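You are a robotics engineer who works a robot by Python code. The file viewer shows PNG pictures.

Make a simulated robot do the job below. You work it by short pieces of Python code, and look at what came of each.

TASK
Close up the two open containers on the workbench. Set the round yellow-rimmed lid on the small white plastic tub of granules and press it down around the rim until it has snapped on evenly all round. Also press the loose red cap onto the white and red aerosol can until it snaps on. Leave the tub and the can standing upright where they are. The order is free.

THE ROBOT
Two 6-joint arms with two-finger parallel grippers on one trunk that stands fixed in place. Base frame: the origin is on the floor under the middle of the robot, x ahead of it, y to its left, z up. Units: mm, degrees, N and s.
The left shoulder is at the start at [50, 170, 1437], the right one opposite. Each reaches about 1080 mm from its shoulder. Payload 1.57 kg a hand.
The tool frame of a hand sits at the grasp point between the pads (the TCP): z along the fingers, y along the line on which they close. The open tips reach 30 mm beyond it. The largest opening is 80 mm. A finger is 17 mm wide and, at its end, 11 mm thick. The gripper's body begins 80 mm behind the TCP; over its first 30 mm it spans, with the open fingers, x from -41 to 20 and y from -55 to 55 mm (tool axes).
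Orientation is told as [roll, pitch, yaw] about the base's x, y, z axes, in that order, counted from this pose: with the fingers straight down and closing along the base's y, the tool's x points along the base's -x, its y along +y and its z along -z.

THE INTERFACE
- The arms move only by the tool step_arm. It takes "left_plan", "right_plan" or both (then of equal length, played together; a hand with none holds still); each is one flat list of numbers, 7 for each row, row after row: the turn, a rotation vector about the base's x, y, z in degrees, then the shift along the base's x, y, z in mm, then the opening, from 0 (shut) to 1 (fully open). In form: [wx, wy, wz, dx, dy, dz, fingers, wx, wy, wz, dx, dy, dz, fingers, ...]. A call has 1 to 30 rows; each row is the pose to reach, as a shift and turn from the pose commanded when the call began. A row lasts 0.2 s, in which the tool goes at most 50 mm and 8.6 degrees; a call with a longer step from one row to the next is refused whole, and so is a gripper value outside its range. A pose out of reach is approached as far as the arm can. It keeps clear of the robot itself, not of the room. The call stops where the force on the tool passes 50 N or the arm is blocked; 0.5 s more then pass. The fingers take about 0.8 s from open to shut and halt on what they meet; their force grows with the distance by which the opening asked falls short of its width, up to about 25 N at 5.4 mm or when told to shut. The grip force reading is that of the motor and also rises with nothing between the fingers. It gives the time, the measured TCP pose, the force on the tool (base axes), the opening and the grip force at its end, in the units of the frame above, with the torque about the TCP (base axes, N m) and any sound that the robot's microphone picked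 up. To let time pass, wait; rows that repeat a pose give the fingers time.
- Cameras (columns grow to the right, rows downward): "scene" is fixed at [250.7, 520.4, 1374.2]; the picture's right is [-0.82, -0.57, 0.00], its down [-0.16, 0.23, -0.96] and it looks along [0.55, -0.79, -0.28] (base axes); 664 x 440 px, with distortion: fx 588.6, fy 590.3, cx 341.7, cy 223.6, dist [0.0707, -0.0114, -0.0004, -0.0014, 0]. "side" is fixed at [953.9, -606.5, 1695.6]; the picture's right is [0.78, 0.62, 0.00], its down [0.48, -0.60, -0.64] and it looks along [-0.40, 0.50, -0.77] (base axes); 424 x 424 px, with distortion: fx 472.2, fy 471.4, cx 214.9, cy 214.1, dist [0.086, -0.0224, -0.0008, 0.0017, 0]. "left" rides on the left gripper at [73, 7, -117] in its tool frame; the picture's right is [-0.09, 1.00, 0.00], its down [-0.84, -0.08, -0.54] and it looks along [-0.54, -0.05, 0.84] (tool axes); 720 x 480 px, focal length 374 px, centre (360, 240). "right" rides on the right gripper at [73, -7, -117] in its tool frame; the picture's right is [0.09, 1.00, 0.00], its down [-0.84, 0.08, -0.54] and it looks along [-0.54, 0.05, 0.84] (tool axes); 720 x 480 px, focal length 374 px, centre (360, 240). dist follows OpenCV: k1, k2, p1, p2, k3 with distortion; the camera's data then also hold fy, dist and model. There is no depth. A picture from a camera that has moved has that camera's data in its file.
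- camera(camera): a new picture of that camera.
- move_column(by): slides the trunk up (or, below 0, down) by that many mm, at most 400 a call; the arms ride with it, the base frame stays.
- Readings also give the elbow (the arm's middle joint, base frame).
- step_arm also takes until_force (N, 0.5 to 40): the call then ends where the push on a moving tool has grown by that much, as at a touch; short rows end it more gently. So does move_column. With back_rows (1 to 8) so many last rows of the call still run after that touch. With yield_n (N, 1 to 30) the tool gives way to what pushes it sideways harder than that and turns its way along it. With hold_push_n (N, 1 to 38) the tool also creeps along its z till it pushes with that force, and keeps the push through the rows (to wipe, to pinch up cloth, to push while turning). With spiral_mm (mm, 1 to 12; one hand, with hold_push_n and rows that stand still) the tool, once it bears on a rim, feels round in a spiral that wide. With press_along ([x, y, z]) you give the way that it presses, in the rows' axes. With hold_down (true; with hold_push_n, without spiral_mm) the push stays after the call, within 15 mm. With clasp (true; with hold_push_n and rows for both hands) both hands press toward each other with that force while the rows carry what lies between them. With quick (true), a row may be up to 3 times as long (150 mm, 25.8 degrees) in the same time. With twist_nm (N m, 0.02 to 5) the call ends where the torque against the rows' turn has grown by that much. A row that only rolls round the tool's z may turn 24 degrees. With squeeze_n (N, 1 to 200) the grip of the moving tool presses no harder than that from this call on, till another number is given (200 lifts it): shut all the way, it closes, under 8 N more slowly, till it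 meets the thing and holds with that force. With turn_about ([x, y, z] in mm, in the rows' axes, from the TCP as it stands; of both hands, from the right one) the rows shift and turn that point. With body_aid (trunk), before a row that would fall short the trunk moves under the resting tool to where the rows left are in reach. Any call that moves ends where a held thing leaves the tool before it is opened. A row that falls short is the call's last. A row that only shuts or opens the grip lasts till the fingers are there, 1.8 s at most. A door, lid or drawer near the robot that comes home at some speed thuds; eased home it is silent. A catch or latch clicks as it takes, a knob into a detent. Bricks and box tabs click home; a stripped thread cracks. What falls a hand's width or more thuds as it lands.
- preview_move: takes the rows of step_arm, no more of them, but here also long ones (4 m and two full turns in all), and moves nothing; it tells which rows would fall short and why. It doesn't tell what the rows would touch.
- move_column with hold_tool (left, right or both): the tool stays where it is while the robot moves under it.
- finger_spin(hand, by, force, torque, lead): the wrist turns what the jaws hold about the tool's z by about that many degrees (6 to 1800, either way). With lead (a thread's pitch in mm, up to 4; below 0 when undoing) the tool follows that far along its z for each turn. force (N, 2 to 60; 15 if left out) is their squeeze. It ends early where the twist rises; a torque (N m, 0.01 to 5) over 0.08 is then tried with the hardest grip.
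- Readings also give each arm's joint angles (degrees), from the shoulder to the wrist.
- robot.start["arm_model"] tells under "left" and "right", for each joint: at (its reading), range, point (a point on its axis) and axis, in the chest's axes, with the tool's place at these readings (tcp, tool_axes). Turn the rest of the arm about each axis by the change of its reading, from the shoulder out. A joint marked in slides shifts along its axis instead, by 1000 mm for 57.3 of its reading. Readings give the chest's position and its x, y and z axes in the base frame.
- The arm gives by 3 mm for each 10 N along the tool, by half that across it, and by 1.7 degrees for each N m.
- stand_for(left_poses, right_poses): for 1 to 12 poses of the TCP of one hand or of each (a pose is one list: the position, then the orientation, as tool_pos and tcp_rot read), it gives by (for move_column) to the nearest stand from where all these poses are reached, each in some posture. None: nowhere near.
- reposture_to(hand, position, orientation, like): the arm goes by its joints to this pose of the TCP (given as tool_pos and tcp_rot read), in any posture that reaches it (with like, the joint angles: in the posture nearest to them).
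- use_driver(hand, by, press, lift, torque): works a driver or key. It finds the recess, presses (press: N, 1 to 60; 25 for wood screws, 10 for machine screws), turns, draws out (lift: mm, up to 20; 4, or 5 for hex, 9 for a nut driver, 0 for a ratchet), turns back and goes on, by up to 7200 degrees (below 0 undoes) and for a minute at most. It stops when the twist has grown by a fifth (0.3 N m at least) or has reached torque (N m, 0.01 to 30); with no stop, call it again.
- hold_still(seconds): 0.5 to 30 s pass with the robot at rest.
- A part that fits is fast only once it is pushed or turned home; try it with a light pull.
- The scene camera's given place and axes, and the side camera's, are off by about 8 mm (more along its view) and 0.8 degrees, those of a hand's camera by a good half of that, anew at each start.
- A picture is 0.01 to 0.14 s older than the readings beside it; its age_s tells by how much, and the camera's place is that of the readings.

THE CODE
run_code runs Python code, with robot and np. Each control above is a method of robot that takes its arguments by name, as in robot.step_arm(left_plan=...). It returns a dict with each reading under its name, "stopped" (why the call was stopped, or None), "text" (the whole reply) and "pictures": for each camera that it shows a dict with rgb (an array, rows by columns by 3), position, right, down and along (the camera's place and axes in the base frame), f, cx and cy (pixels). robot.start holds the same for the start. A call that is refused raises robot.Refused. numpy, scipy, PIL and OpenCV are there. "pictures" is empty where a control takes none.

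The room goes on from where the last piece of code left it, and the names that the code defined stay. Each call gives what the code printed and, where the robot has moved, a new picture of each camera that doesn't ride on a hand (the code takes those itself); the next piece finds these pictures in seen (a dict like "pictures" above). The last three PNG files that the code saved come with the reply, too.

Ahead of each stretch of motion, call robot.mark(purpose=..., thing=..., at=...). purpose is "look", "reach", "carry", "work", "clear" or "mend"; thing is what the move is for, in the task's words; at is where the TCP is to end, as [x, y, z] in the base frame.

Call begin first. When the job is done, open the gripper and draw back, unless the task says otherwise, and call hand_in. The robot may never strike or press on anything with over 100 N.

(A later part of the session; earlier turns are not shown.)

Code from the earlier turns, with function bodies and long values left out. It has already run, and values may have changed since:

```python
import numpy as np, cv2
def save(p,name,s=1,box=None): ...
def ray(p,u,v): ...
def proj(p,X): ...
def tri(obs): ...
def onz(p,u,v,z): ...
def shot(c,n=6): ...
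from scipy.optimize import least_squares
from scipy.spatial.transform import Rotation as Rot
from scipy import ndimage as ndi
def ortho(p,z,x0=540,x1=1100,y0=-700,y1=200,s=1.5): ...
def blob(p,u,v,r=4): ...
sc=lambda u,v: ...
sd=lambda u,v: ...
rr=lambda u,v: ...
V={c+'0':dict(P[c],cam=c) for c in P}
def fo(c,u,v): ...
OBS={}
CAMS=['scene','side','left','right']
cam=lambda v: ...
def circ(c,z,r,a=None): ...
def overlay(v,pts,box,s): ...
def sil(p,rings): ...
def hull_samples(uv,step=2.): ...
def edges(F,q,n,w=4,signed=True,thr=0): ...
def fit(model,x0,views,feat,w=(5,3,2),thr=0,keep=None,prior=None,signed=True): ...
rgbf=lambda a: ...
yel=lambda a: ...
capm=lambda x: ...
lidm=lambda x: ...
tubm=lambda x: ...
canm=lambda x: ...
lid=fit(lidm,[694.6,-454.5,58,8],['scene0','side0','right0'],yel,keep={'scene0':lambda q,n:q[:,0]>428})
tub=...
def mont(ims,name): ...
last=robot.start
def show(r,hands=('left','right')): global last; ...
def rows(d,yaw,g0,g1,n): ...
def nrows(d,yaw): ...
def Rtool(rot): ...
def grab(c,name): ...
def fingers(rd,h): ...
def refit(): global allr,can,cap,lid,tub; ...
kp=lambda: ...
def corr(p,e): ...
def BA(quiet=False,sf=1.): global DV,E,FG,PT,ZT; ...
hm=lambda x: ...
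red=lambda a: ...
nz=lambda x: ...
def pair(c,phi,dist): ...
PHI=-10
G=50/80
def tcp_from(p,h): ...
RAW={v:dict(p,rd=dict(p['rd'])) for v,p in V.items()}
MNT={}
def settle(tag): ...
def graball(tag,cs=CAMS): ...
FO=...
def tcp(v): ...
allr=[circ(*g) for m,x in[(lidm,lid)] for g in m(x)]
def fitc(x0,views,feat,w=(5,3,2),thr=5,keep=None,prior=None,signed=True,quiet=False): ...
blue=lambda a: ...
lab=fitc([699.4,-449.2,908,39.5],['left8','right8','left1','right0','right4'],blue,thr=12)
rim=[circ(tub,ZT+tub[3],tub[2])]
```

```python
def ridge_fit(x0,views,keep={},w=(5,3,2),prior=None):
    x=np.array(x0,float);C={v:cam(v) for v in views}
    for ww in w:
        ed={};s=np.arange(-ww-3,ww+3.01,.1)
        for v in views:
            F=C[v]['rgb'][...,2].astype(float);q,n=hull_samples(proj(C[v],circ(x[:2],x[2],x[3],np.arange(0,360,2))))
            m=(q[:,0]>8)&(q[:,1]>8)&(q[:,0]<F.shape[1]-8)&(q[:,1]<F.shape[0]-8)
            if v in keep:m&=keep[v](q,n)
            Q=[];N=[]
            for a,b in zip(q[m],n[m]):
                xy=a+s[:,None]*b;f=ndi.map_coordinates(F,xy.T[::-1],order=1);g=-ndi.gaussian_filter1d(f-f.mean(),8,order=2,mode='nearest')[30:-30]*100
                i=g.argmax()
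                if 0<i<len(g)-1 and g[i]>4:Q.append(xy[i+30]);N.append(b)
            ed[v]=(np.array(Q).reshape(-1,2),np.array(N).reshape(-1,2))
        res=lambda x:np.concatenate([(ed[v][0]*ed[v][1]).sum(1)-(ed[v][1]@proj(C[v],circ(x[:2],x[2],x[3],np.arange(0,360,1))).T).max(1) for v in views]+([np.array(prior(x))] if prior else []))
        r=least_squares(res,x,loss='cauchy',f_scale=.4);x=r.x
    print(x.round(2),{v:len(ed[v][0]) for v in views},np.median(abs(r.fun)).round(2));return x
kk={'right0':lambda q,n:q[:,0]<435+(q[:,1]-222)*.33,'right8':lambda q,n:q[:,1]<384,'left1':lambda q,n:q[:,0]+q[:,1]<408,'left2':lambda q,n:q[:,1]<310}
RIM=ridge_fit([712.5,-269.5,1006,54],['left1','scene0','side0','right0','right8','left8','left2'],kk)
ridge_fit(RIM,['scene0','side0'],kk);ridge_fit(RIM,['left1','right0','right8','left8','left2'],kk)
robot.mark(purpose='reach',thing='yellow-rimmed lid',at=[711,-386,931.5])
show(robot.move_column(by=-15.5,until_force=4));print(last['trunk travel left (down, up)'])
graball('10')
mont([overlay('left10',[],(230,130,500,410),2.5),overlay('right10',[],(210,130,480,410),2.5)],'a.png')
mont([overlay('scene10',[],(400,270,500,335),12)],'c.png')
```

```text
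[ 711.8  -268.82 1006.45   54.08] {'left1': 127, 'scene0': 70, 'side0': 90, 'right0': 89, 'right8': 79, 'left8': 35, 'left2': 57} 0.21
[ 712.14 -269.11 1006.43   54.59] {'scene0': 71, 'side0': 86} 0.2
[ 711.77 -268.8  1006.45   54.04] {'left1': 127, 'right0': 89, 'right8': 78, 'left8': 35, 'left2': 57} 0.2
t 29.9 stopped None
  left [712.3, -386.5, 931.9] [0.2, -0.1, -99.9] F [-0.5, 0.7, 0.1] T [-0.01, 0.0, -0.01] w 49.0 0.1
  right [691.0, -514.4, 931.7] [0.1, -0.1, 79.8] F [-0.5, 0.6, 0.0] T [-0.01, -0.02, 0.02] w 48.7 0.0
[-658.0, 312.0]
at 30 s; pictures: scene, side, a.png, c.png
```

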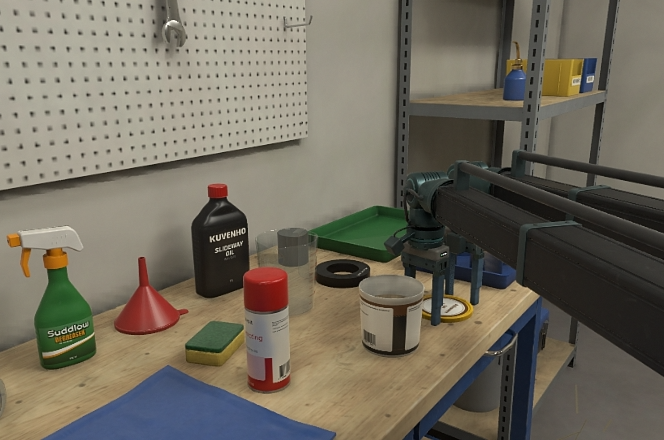

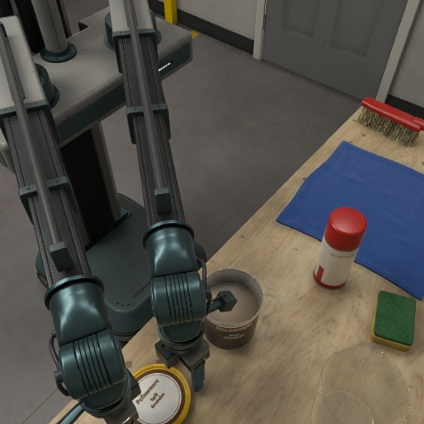

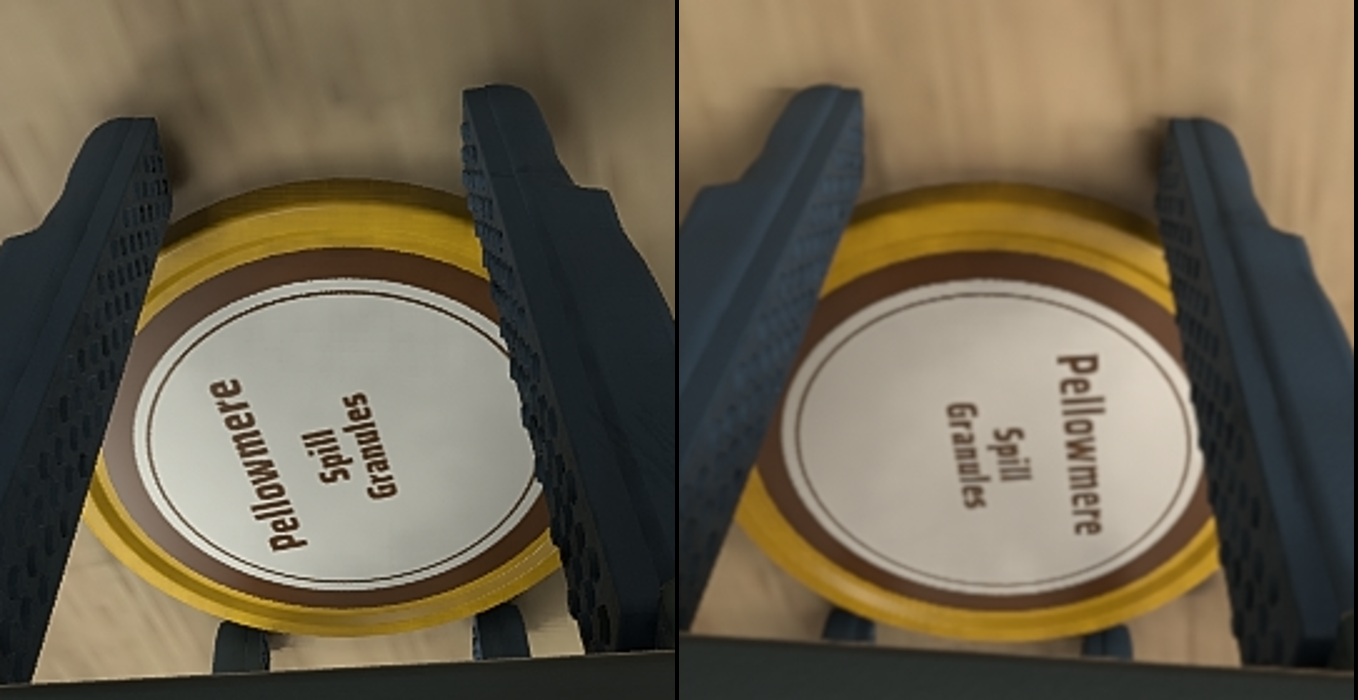

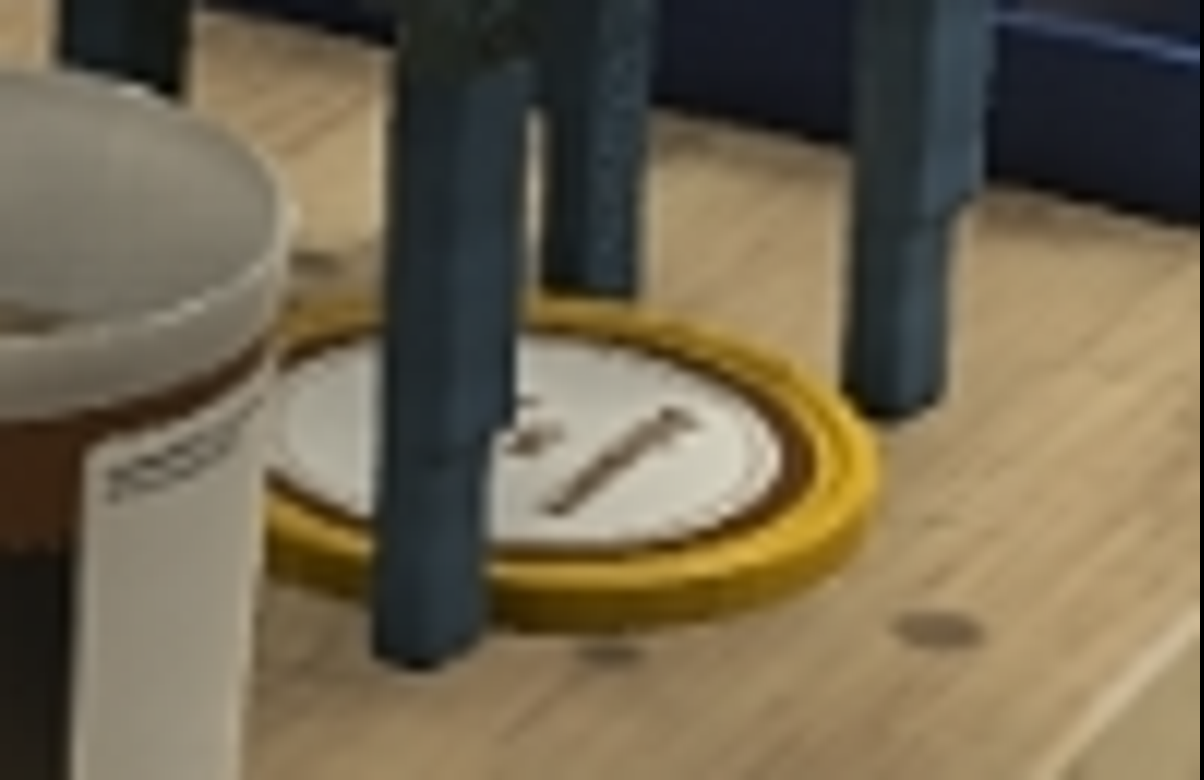

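```python
u=np.array([-np.sin(np.radians(PHI)),np.cos(np.radians(PHI))])
robot.mark(purpose='reach',thing='yellow-rimmed lid',at=[710,-391,931.5])
show(robot.step_arm(left_plan=rows(-5*u,0,G,G,3),right_plan=rows(5*u,0,G,G,3)))
still=[0,0,0,0,0,0,G]
show(robot.step_arm(left_plan=still*5,right_plan=still*5,clasp=True,hold_push_n=6,turn_about=[float(60*u[0]),float(60*u[1]),0]))
graball('11')
def lidrel(tag,x0=None):
    out=[]
    mid=(tcp('left'+tag)+tcp('right'+tag))/2
    for h in('left','right'):
        v=h+tag;x=fitc(np.r_[mid+[0,0,-25],lab[3]] if x0 is None else x0,[v],blue,w=(9,4,2),thr=12,prior=lambda x:[(x[3]-lab[3])*1000],quiet=True);print(v,x[:3].round(1),'rel',(x[:3]-tcp(v)).round(1),'tcp',tcp(v));out.append(x)
    return out
lidrel('10');lidrel('11')
mont([overlay('left11',[],(230,130,500,410),2.5),overlay('right11',[],(210,130,480,410),2.5)],'a.png')
mont([overlay('scene11',[],(400,270,500,335),12)],'c.png')
```

```text
t 30.6 stopped None
  left [712.0, -388.9, 931.6] [0.2, -0.1, -99.9] F [0.0, 3.3, -0.1] T [0.03, 0.01, -0.1] w 49.0 0.1
  right [690.2, -510.4, 930.7] [0.1, 0.0, 79.8] F [-0.5, -3.5, 1.0] T [-0.09, 0.02, 0.1] w 48.7 0.0
  > left joints allow a turn about the tool's z of: [110.0, -230.0]
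  > right joints allow a turn about the tool's z of: [280.0, -60.0]
t 31.8 stopped None
  left [712.1, -389.1, 931.6] [0.1, 0.3, -100.2] F [1.9, 6.4, -0.3] T [0.14, -0.03, -0.14] w 49.0 0.3
  right [690.1, -509.9, 930.8] [0.1, 0.3, 80.0] F [-0.7, -5.6, 0.7] T [-0.1, 0.05, 0.17] w 48.7 0.0
  > left joints allow a turn about the tool's z of: [110.0, -230.0]
  > right joints allow a turn about the tool's z of: [280.0, -60.0]
left10 [ 700.3 -450.6  906.6] rel [-11.6 -64.2 -25.5] tcp [ 711.9 -386.4  932.1]
right10 [ 700.1 -449.1  906.3] rel [ 10.8  64.7 -25.4] tcp [ 689.3 -513.8  931.7]
left11 [ 699.8 -449.9  905.9] rel [-11.8 -60.6 -25.1] tcp [ 711.6 -389.3  931. ]
right11 [ 700.  -448.5  906.3] rel [ 10.4  60.5 -25. ] tcp [ 689.6 -509.   931.3]
at 32 s; pictures: scene, side, a.png, c.png
```

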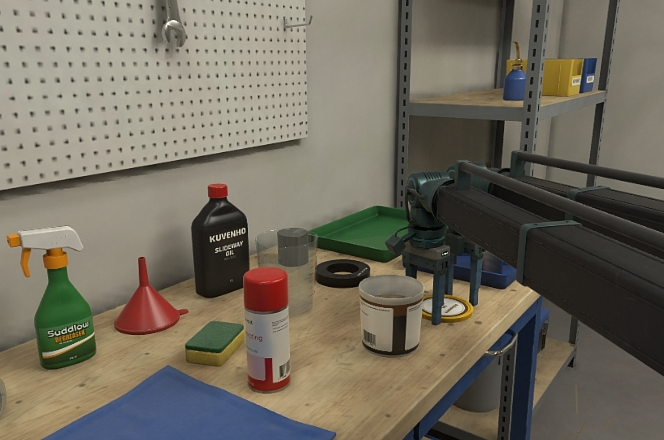

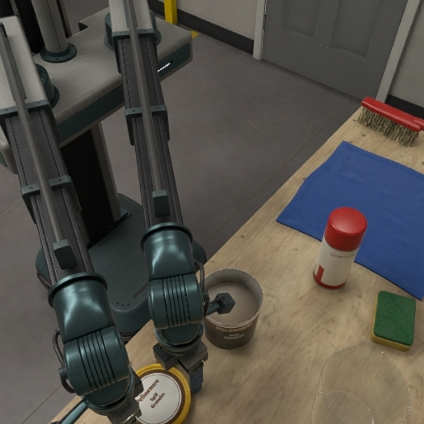

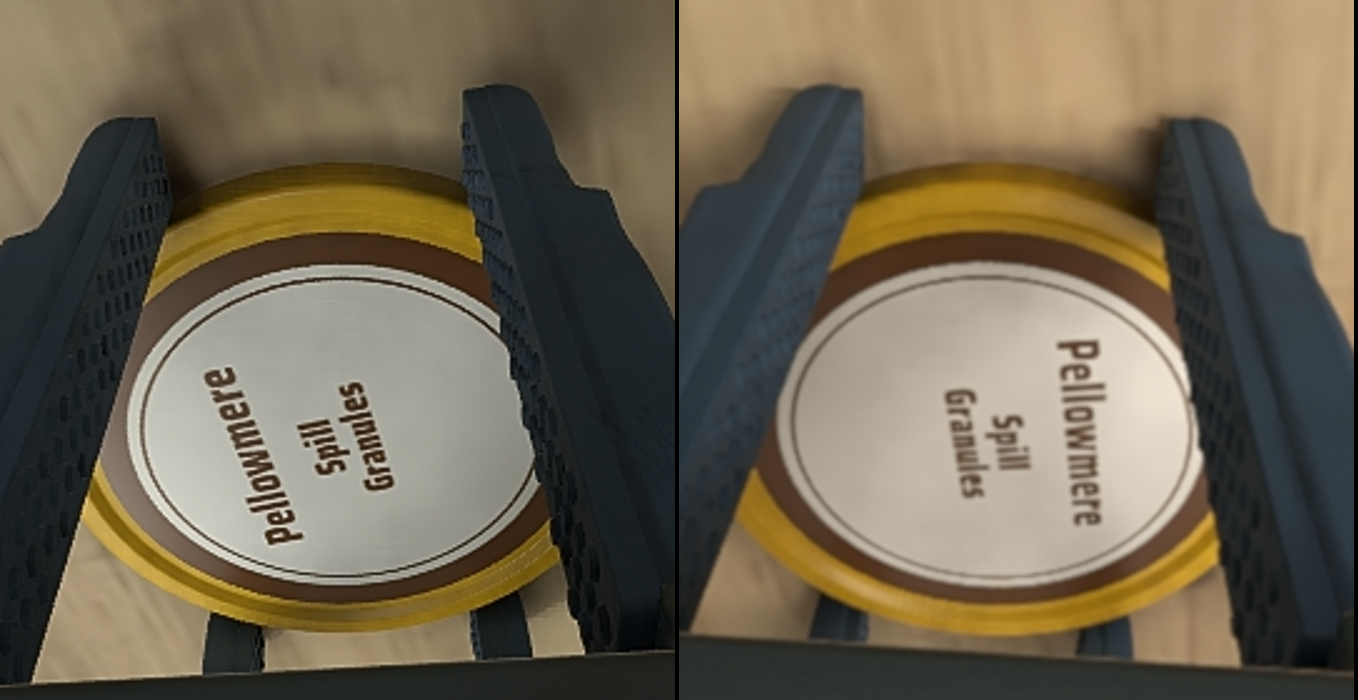

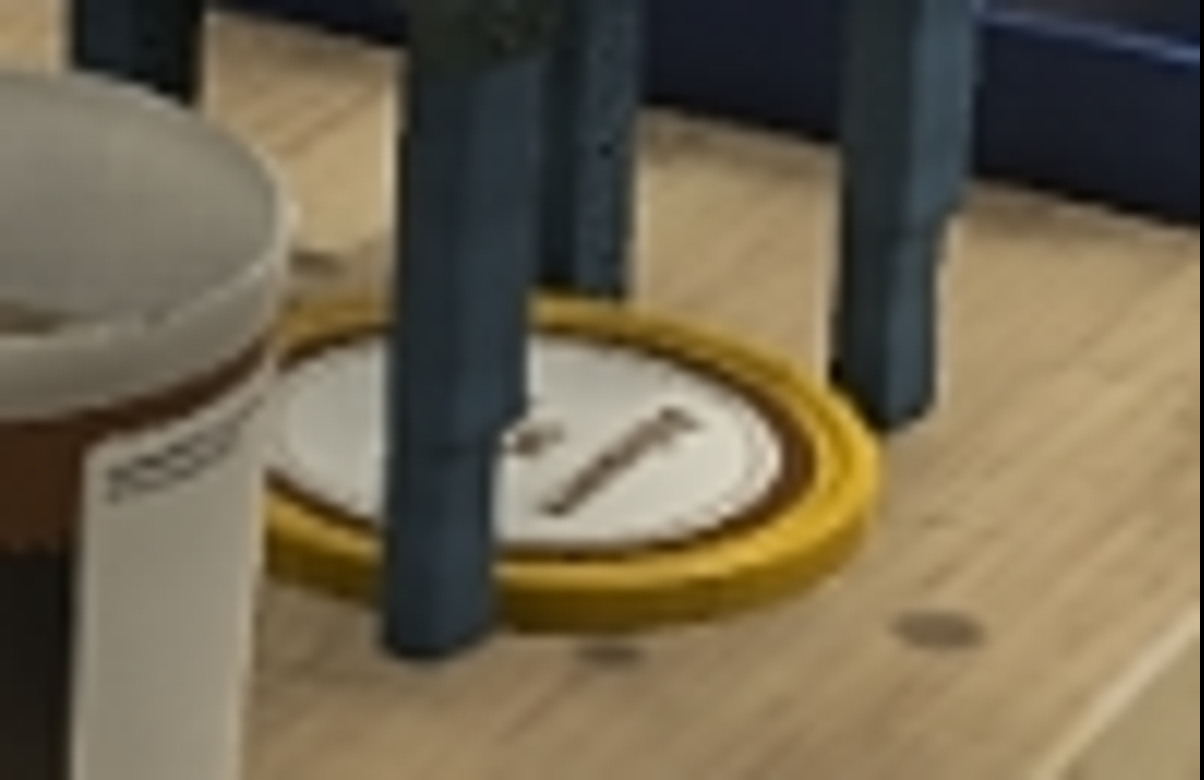

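```python
G=46.6/80;still=[0,0,0,0,0,0,G];TA=[float(61*u[0]),float(61*u[1]),0]
robot.mark(purpose='reach',thing='yellow-rimmed lid',at=[711,-389,931])
show(robot.step_arm(left_plan=still*4,right_plan=still*4,clasp=True,hold_push_n=8,turn_about=TA))
graball('12');lidrel('12')
mont([overlay('left12',[],(230,130,500,410),2.5),overlay('right12',[],(210,130,480,410),2.5)],'a.png')
```

```text
t 32.9 stopped None
  left [712.1, -389.2, 931.7] [-0.3, 0.4, -100.3] F [-0.7, 8.1, -0.2] T [0.21, -0.04, -0.1] w 47.4 3.4
  right [690.6, -508.8, 930.5] [0.1, 0.7, 79.7] F [-0.6, -8.0, 0.4] T [-0.19, 0.03, -0.02] w 47.9 4.5
  > left joints allow a turn about the tool's z of: [110.0, -230.0]
  > right joints allow a turn about the tool's z of: [280.0, -60.0]
left12 [ 700.4 -450.4  906. ] rel [-11.6 -60.7 -25.2] tcp [ 712.  -389.7  931.2]
right12 [ 700.3 -448.2  906.9] rel [ 10.7  60.2 -24.8] tcp [ 689.6 -508.4  931.7]
at 33 s; pictures: scene, side, a.png
```

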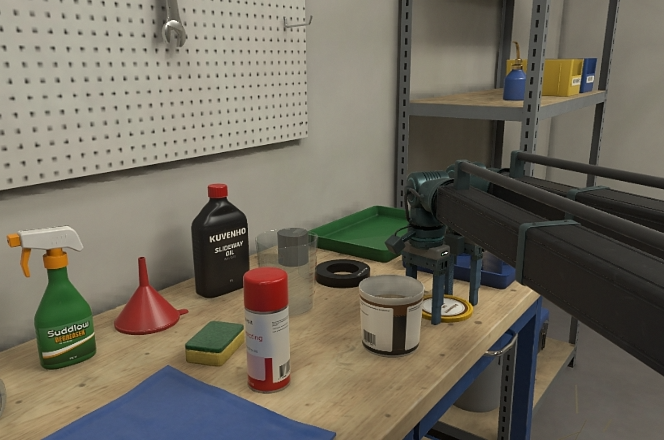

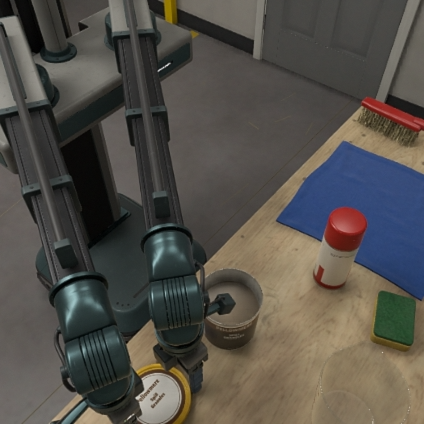

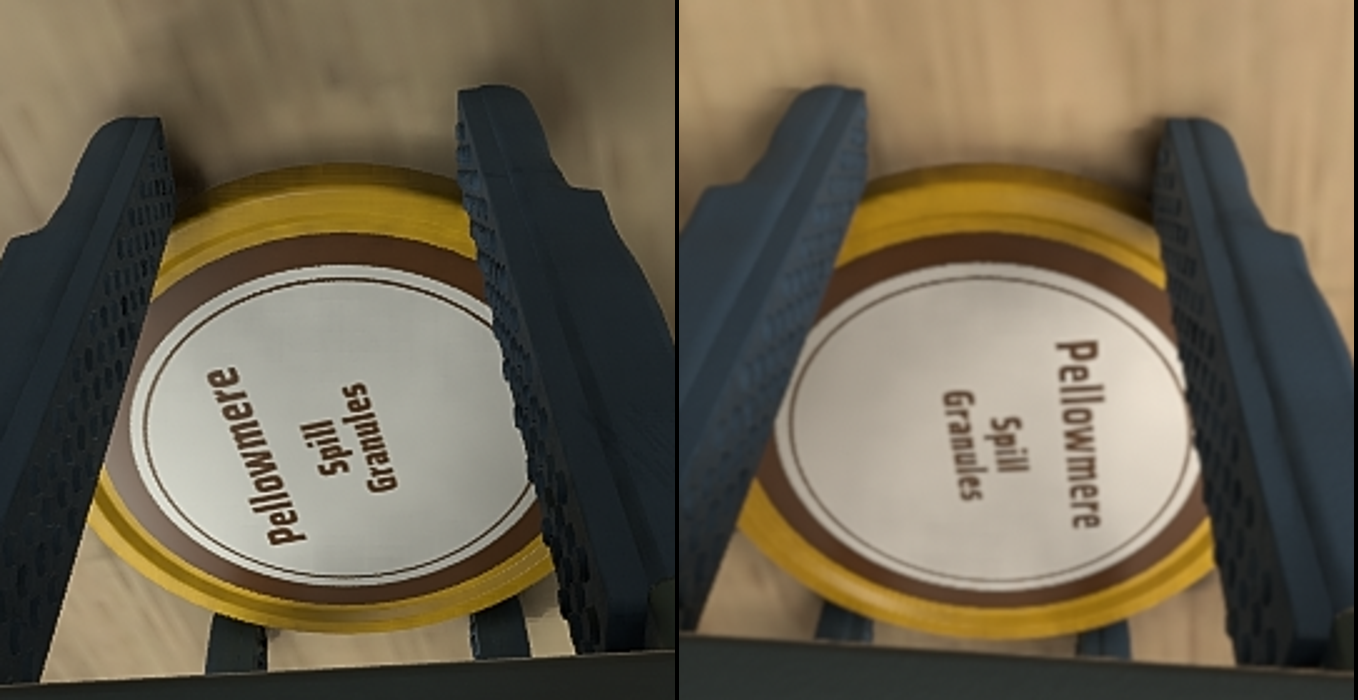

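```python
robot.mark(purpose='carry',thing='yellow-rimmed lid',at=[723,-209,1032])
show(robot.move_column(by=120));print(last['trunk travel left (down, up)'])
graball('13');lidrel('13')
mont([overlay('left13',[kp()],(0,0,720,480),2)],'a.png')
mont([overlay('right13',[kp()],(0,0,720,480),2)],'b.png')
mont([overlay('scene13',[],(350,210,500,335),8)],'c.png')
```

```text
t 34.8 stopped None
  left [711.2, -389.6, 1049.9] [-0.3, 0.4, -100.3] F [0.6, 8.7, -1.1] T [0.23, 0.0, -0.07] w 47.4 2.9
  right [690.2, -509.6, 1051.0] [0.1, 0.7, 79.7] F [0.7, -7.6, -0.4] T [-0.21, 0.03, -0.02] w 47.4 3.9
[-778.0, 192.0]
left13 [ 699.6 -450.7 1025.1] rel [-11.5 -60.6 -25.1] tcp [ 711.1 -390.1 1050.2]
right13 [ 700.2 -448.9 1026.5] rel [ 10.8  60.2 -24.7] tcp [ 689.4 -509.1 1051.2]
at 35 s; pictures: scene, side, a.png, b.png, c.png
```

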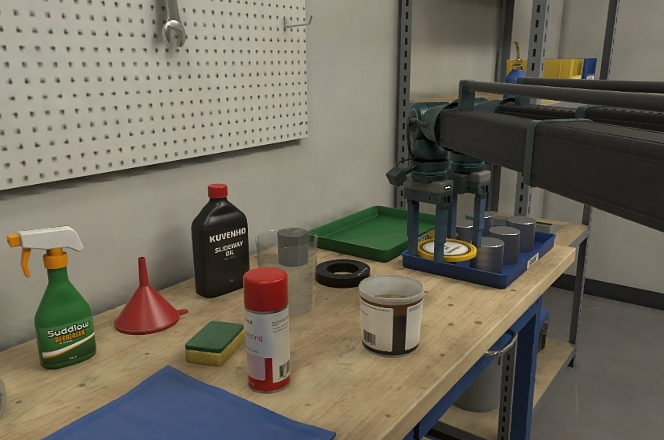

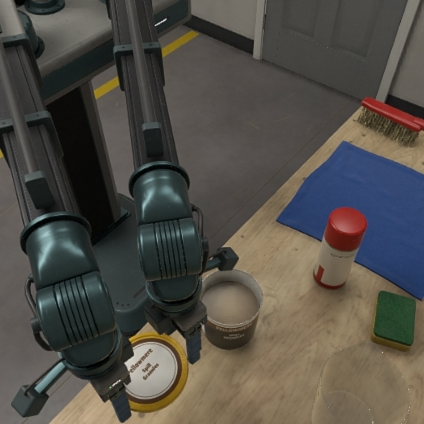

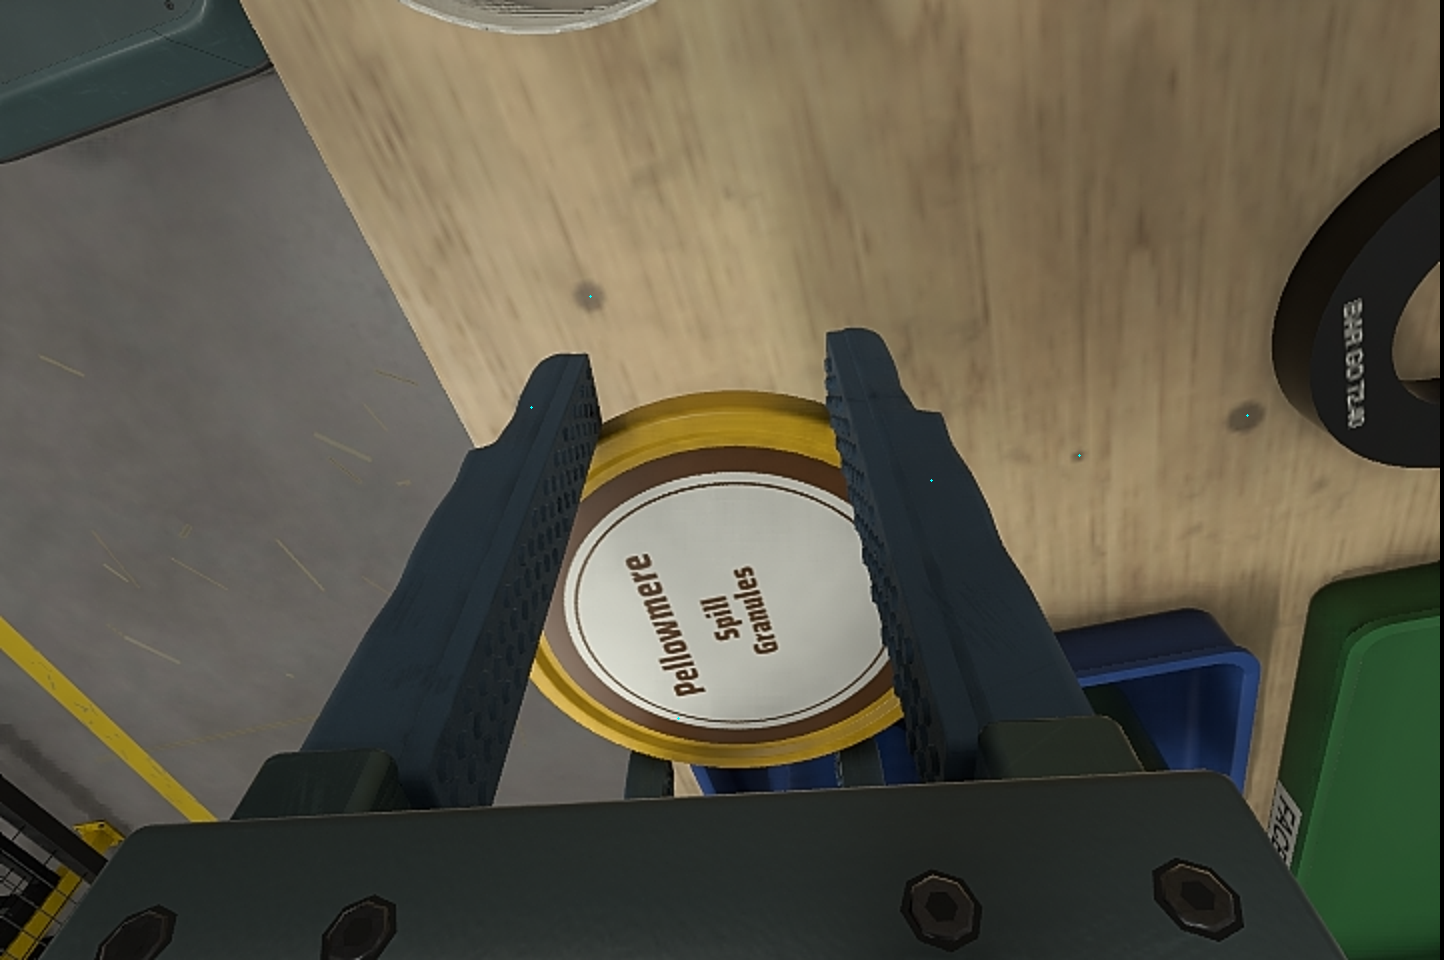

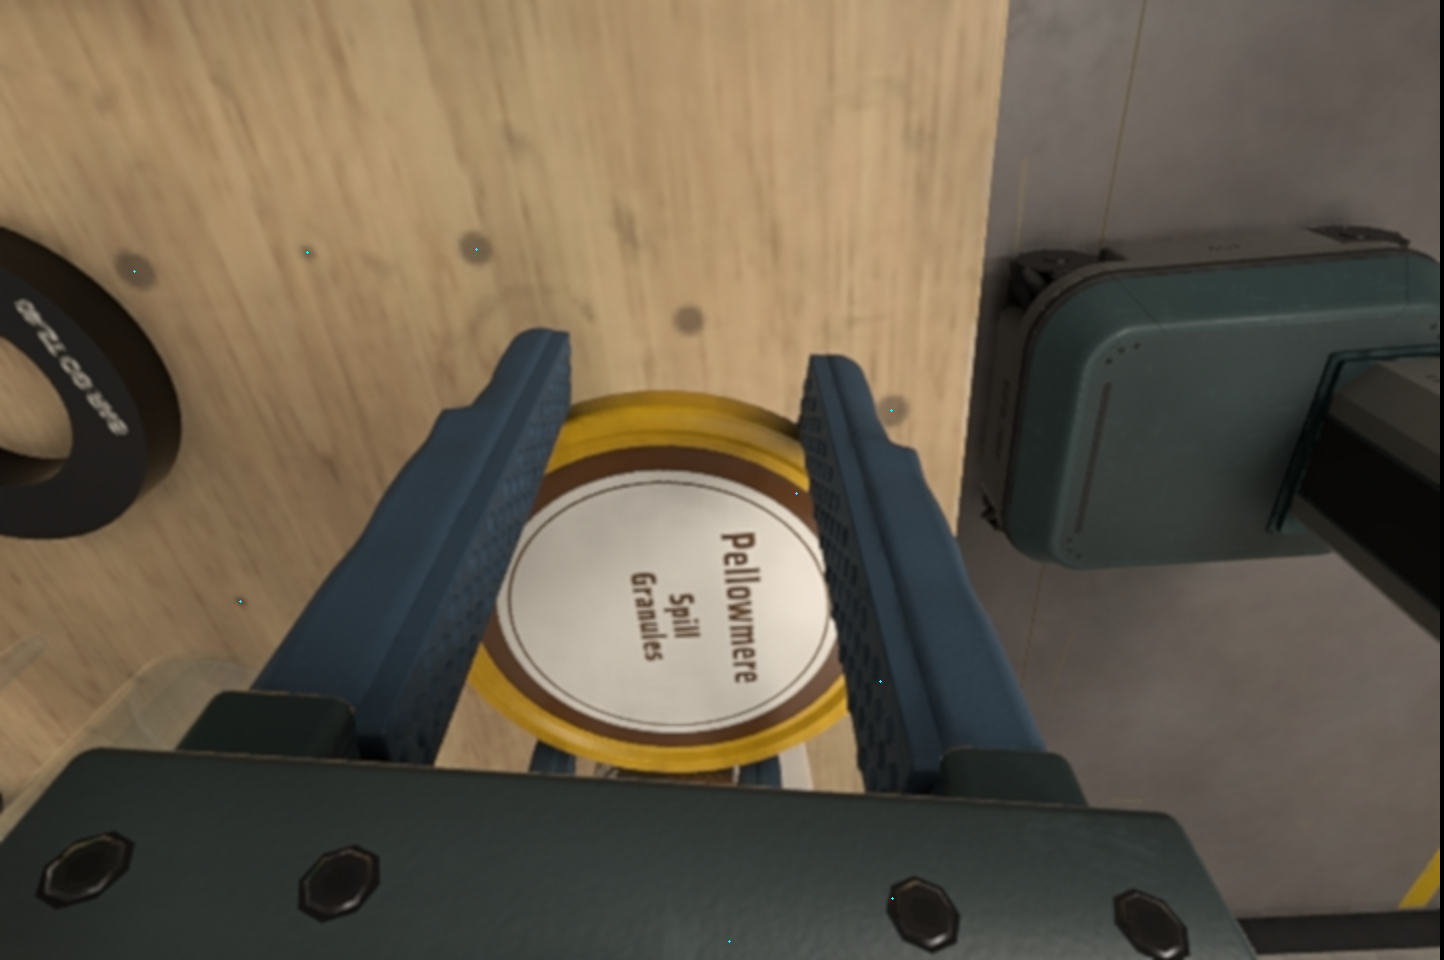

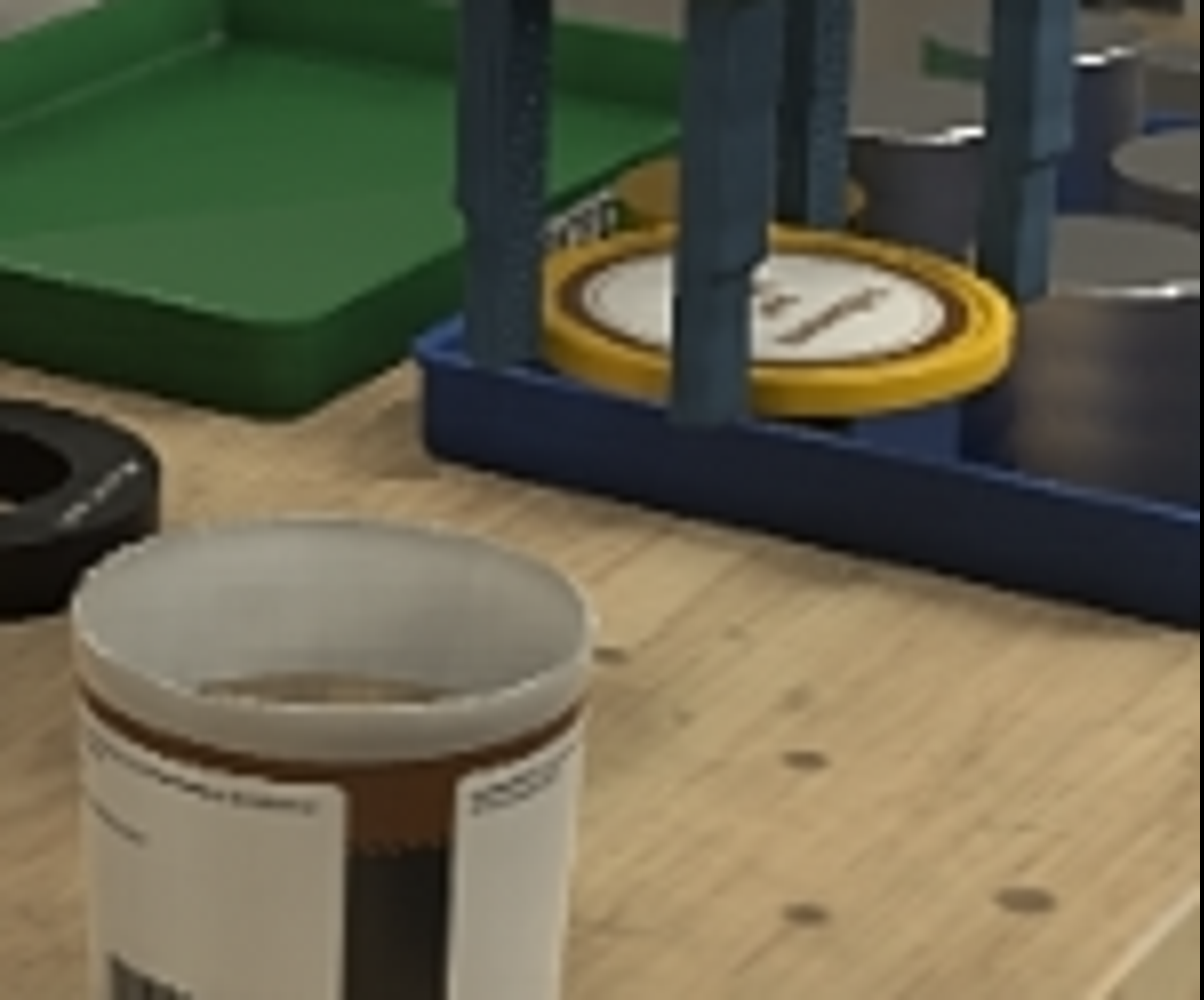

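```python
d=np.array([11.9,180.7]);pl=rows(d,0,G,G,14)
t=robot.preview_move(left_plan=pl,right_plan=pl)['text'];print(t)
if t.startswith('every'):
    robot.mark(purpose='carry',thing='yellow-rimmed lid',at=[723,-209,1032])
    show(robot.step_arm(left_plan=pl,right_plan=pl,clasp=True,hold_push_n=8,turn_about=TA))
    graball('14');lidrel('14')
    rim=[circ(RIM,RIM[2],RIM[3])]
    mont([overlay('left14',[kp()]+rim,(0,0,720,480),2)],'a.png')
    mont([overlay('right14',[kp()]+rim,(0,0,720,480),2)],'b.png')
    mont([overlay('scene14',rim,(345,245,440,320),8),overlay('side14',rim,(180,245,285,350),6)],'c.png')
```

```text
every row is in reach
t 38.0 stopped None
  left [721.4, -227.9, 1051.3] [-0.3, -0.1, -100.2] F [0.1, -0.1, -0.4] T [0.04, 0.02, 0.01] w 46.0 0.1
  right [706.6, -310.5, 1050.9] [0.2, 0.4, 79.9] F [0.2, -0.8, 0.4] T [-0.02, 0.03, 0.01] w 46.1 0.1
  > left joints allow a turn about the tool's z of: [100.0, -160.0]
  > right joints allow a turn about the tool's z of: [160.0, -80.0]
  > heard: thud
left14 [ 719.1 -245.2 1041.9] rel [ -1.9 -17.3  -9.2] tcp [ 721.  -227.9 1051.1]
right14 [ 710.9 -273.4 1026.6] rel [  5.2  36.4 -24.7] tcp [ 705.7 -309.8 1051.3]
at 38 s; pictures: scene, side, a.png, b.png, c.png
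```

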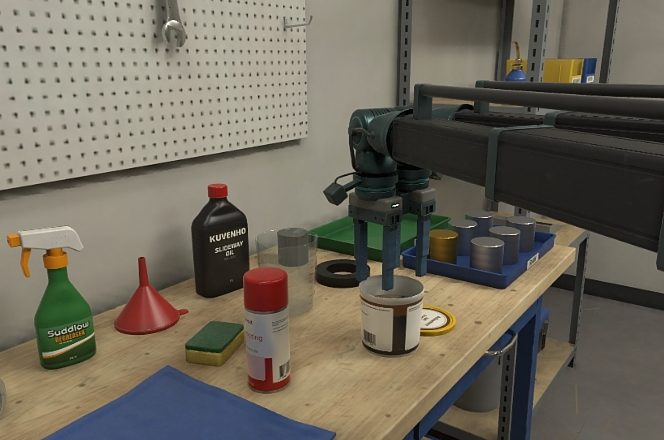

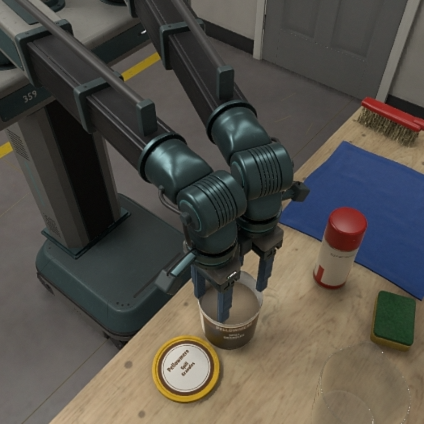

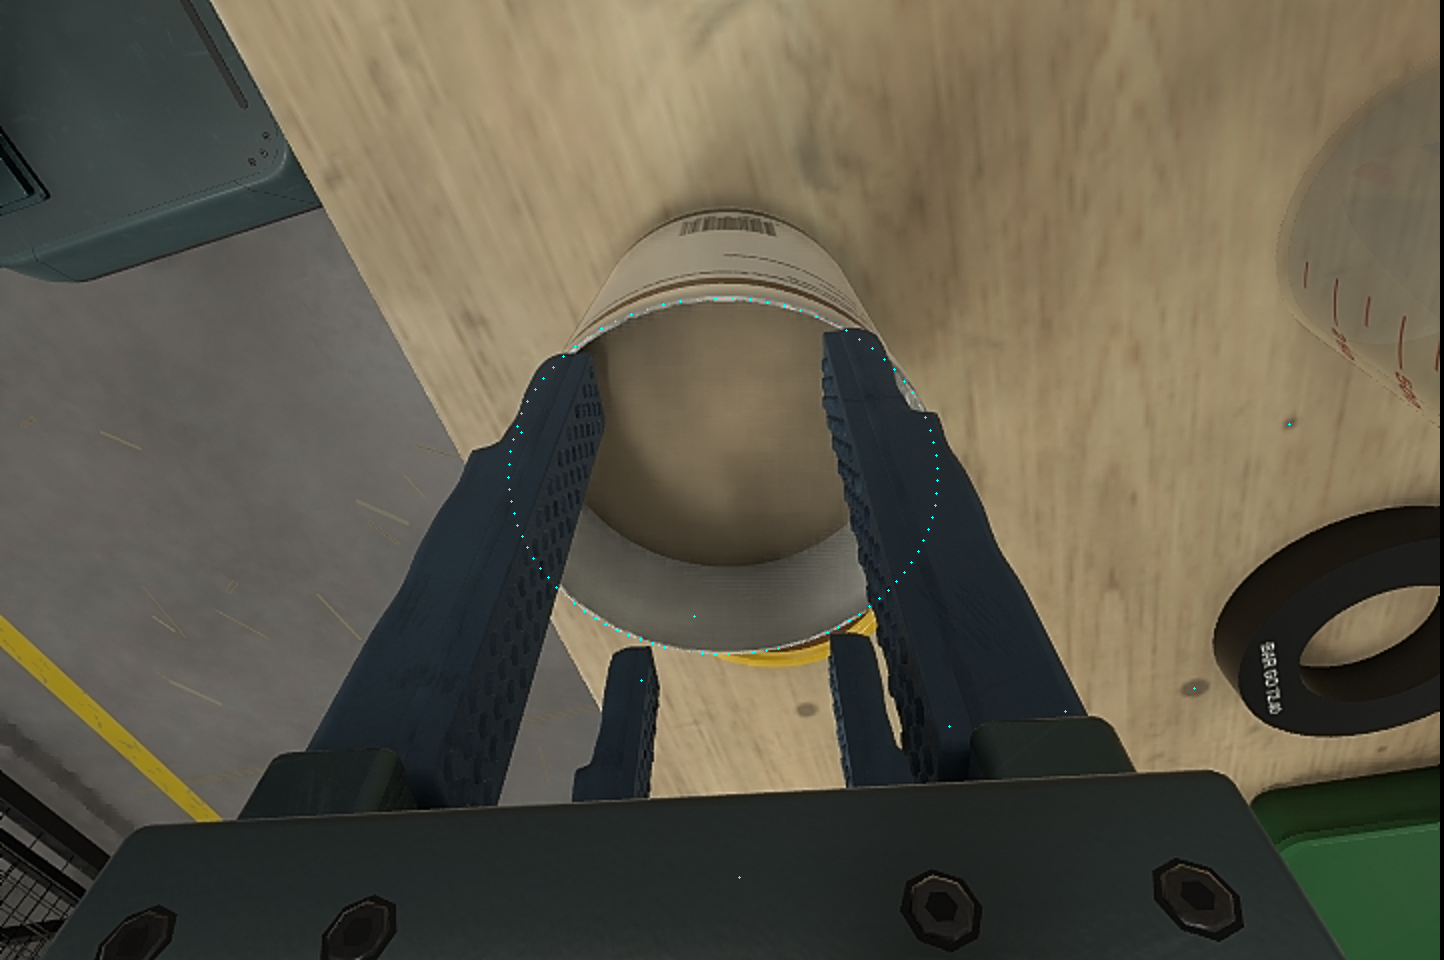

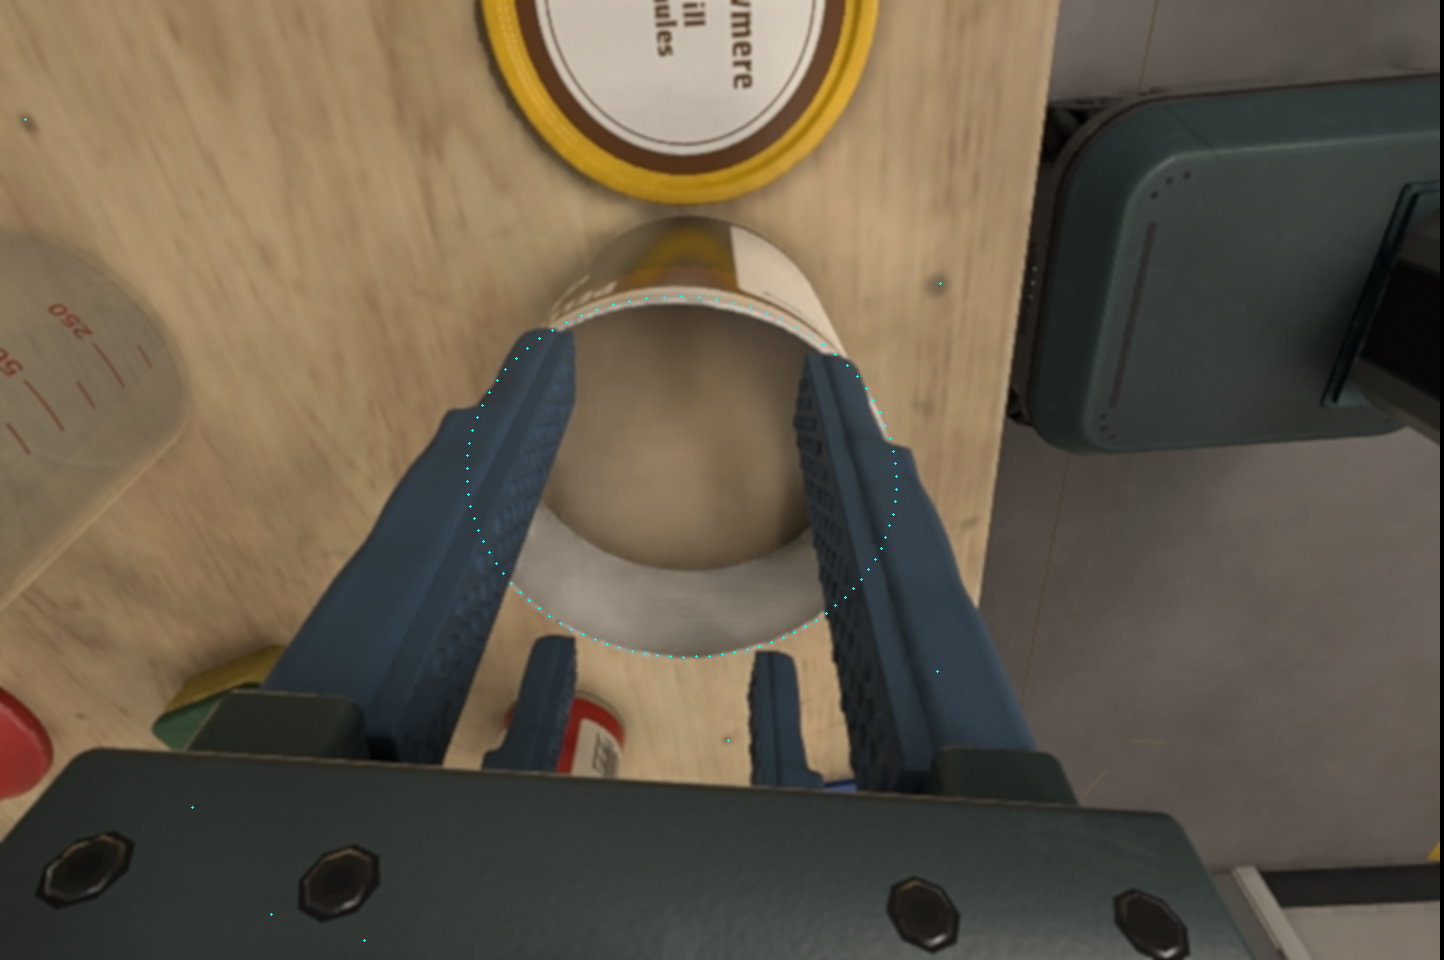

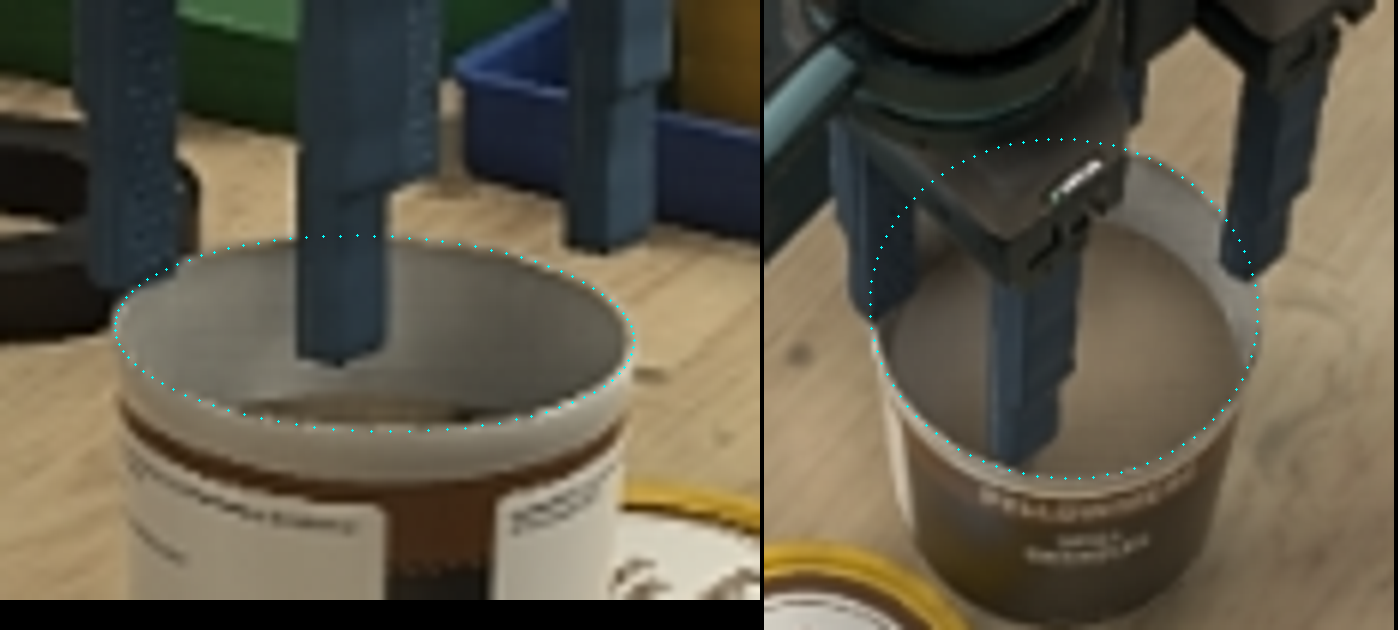

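```python
for k,uv,r in[('G',(1290,424),5),('M',(1195,688),10)]: OBS[k]['left14']=blob(V['left14'],uv[0]/2-.5,uv[1]/2-.5,r)
for k,uv,r in[('G',(28,123),6),('C',(937,285),9),('E',(727,740),4)]: OBS[k]['right14']=blob(V['right14'],uv[0]/2-.5,uv[1]/2-.5,r)
for k,uv,r in[('B',(590,296),11),('N',(1078,457),5),('M',(1246,416),12)]: OBS[k]['left13']=blob(V['left13'],uv[0]/2-.5,uv[1]/2-.5,r)
for k,uv,r in[('F',(476,248),11),('N',(308,252),6),('M',(136,271),14),('G',(241,601),4)]: OBS[k]['right13']=blob(V['right13'],uv[0]/2-.5,uv[1]/2-.5,r)
OBS['O']={'right13':blob(V['right13'],688/2-.5,320/2-.5,10),'left14':blob(V['left14'],807/2-.5,710/2-.5,7),'side14':blob(V['side14'],141.5,414,5),'scene13':blob(V['scene13'],350+803/8-.5,210+760/8-.5,4)}
BA(quiet=True,sf=.2)
kk['left14']=kk['right14']=lambda q,n:(q[:,0]>295)&(q[:,0]<400)
RIM=ridge_fit(RIM,['left1','scene14','side0','right0','right8','left8','left2','left14','right14'],{**kk,'scene14':lambda q,n:q[:,1]>291})
c0=onz(cam('side14'),186,367.5,906.5);print(c0)
l2=fitc(np.r_[c0,42.05],['side14','right14'],blue,thr=12,prior=lambda x:[(x[3]-42.05)*100,(x[2]-906.5)*10])
dd=RIM[:2]-l2[:2];print('to tub',dd,np.hypot(*dd),'phi',-np.degrees(np.arctan2(dd[0],dd[1])))
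def body(rd,h):
    R=Rtool(rd[h+'_tcp_rot']);pts=[[x,y,-80] for x in(-41,20) for y in np.linspace(-55,55,40)]+[[x,y,-80] for y in(-55,55) for x in np.linspace(-41,20,20)]
    return np.array(pts)@R.T+rd[h+'_tool_pos']
mont([overlay('scene0',[body(V['scene0']['rd'],'left'),fingers(V['scene0']['rd'],'left')],(40,60,190,270),5),overlay('scene14',[body(V['scene14']['rd'],'left'),fingers(V['scene14']['rd'],'left')],(315,160,445,310),6)],'a.png')
mont([overlay('side14',[circ(l2,l2[2],l2[3])],(140,260,270,410),6)],'b.png')
```

```text
table 899.9 0.7 cost 41.9 fg [-0.34 -0.03  0.6   0.01] bad []
[ 711.64 -268.72 1006.62   54.02] {'left1': 127, 'scene14': 31, 'side0': 89, 'right0': 89, 'right8': 78, 'left8': 35, 'left2': 57, 'left14': 108, 'right14': 107} 0.21
[ 705.79850029 -379.46178577  906.5       ]
[ 704.28 -378.72  906.53   42.05] {'side14': 77, 'right14': 114} med 0.1
to tub [  7.36090674 109.99750277] 110.24351937242442 phi -3.8284598818286617
at 38 s; pictures: a.png, b.png
```

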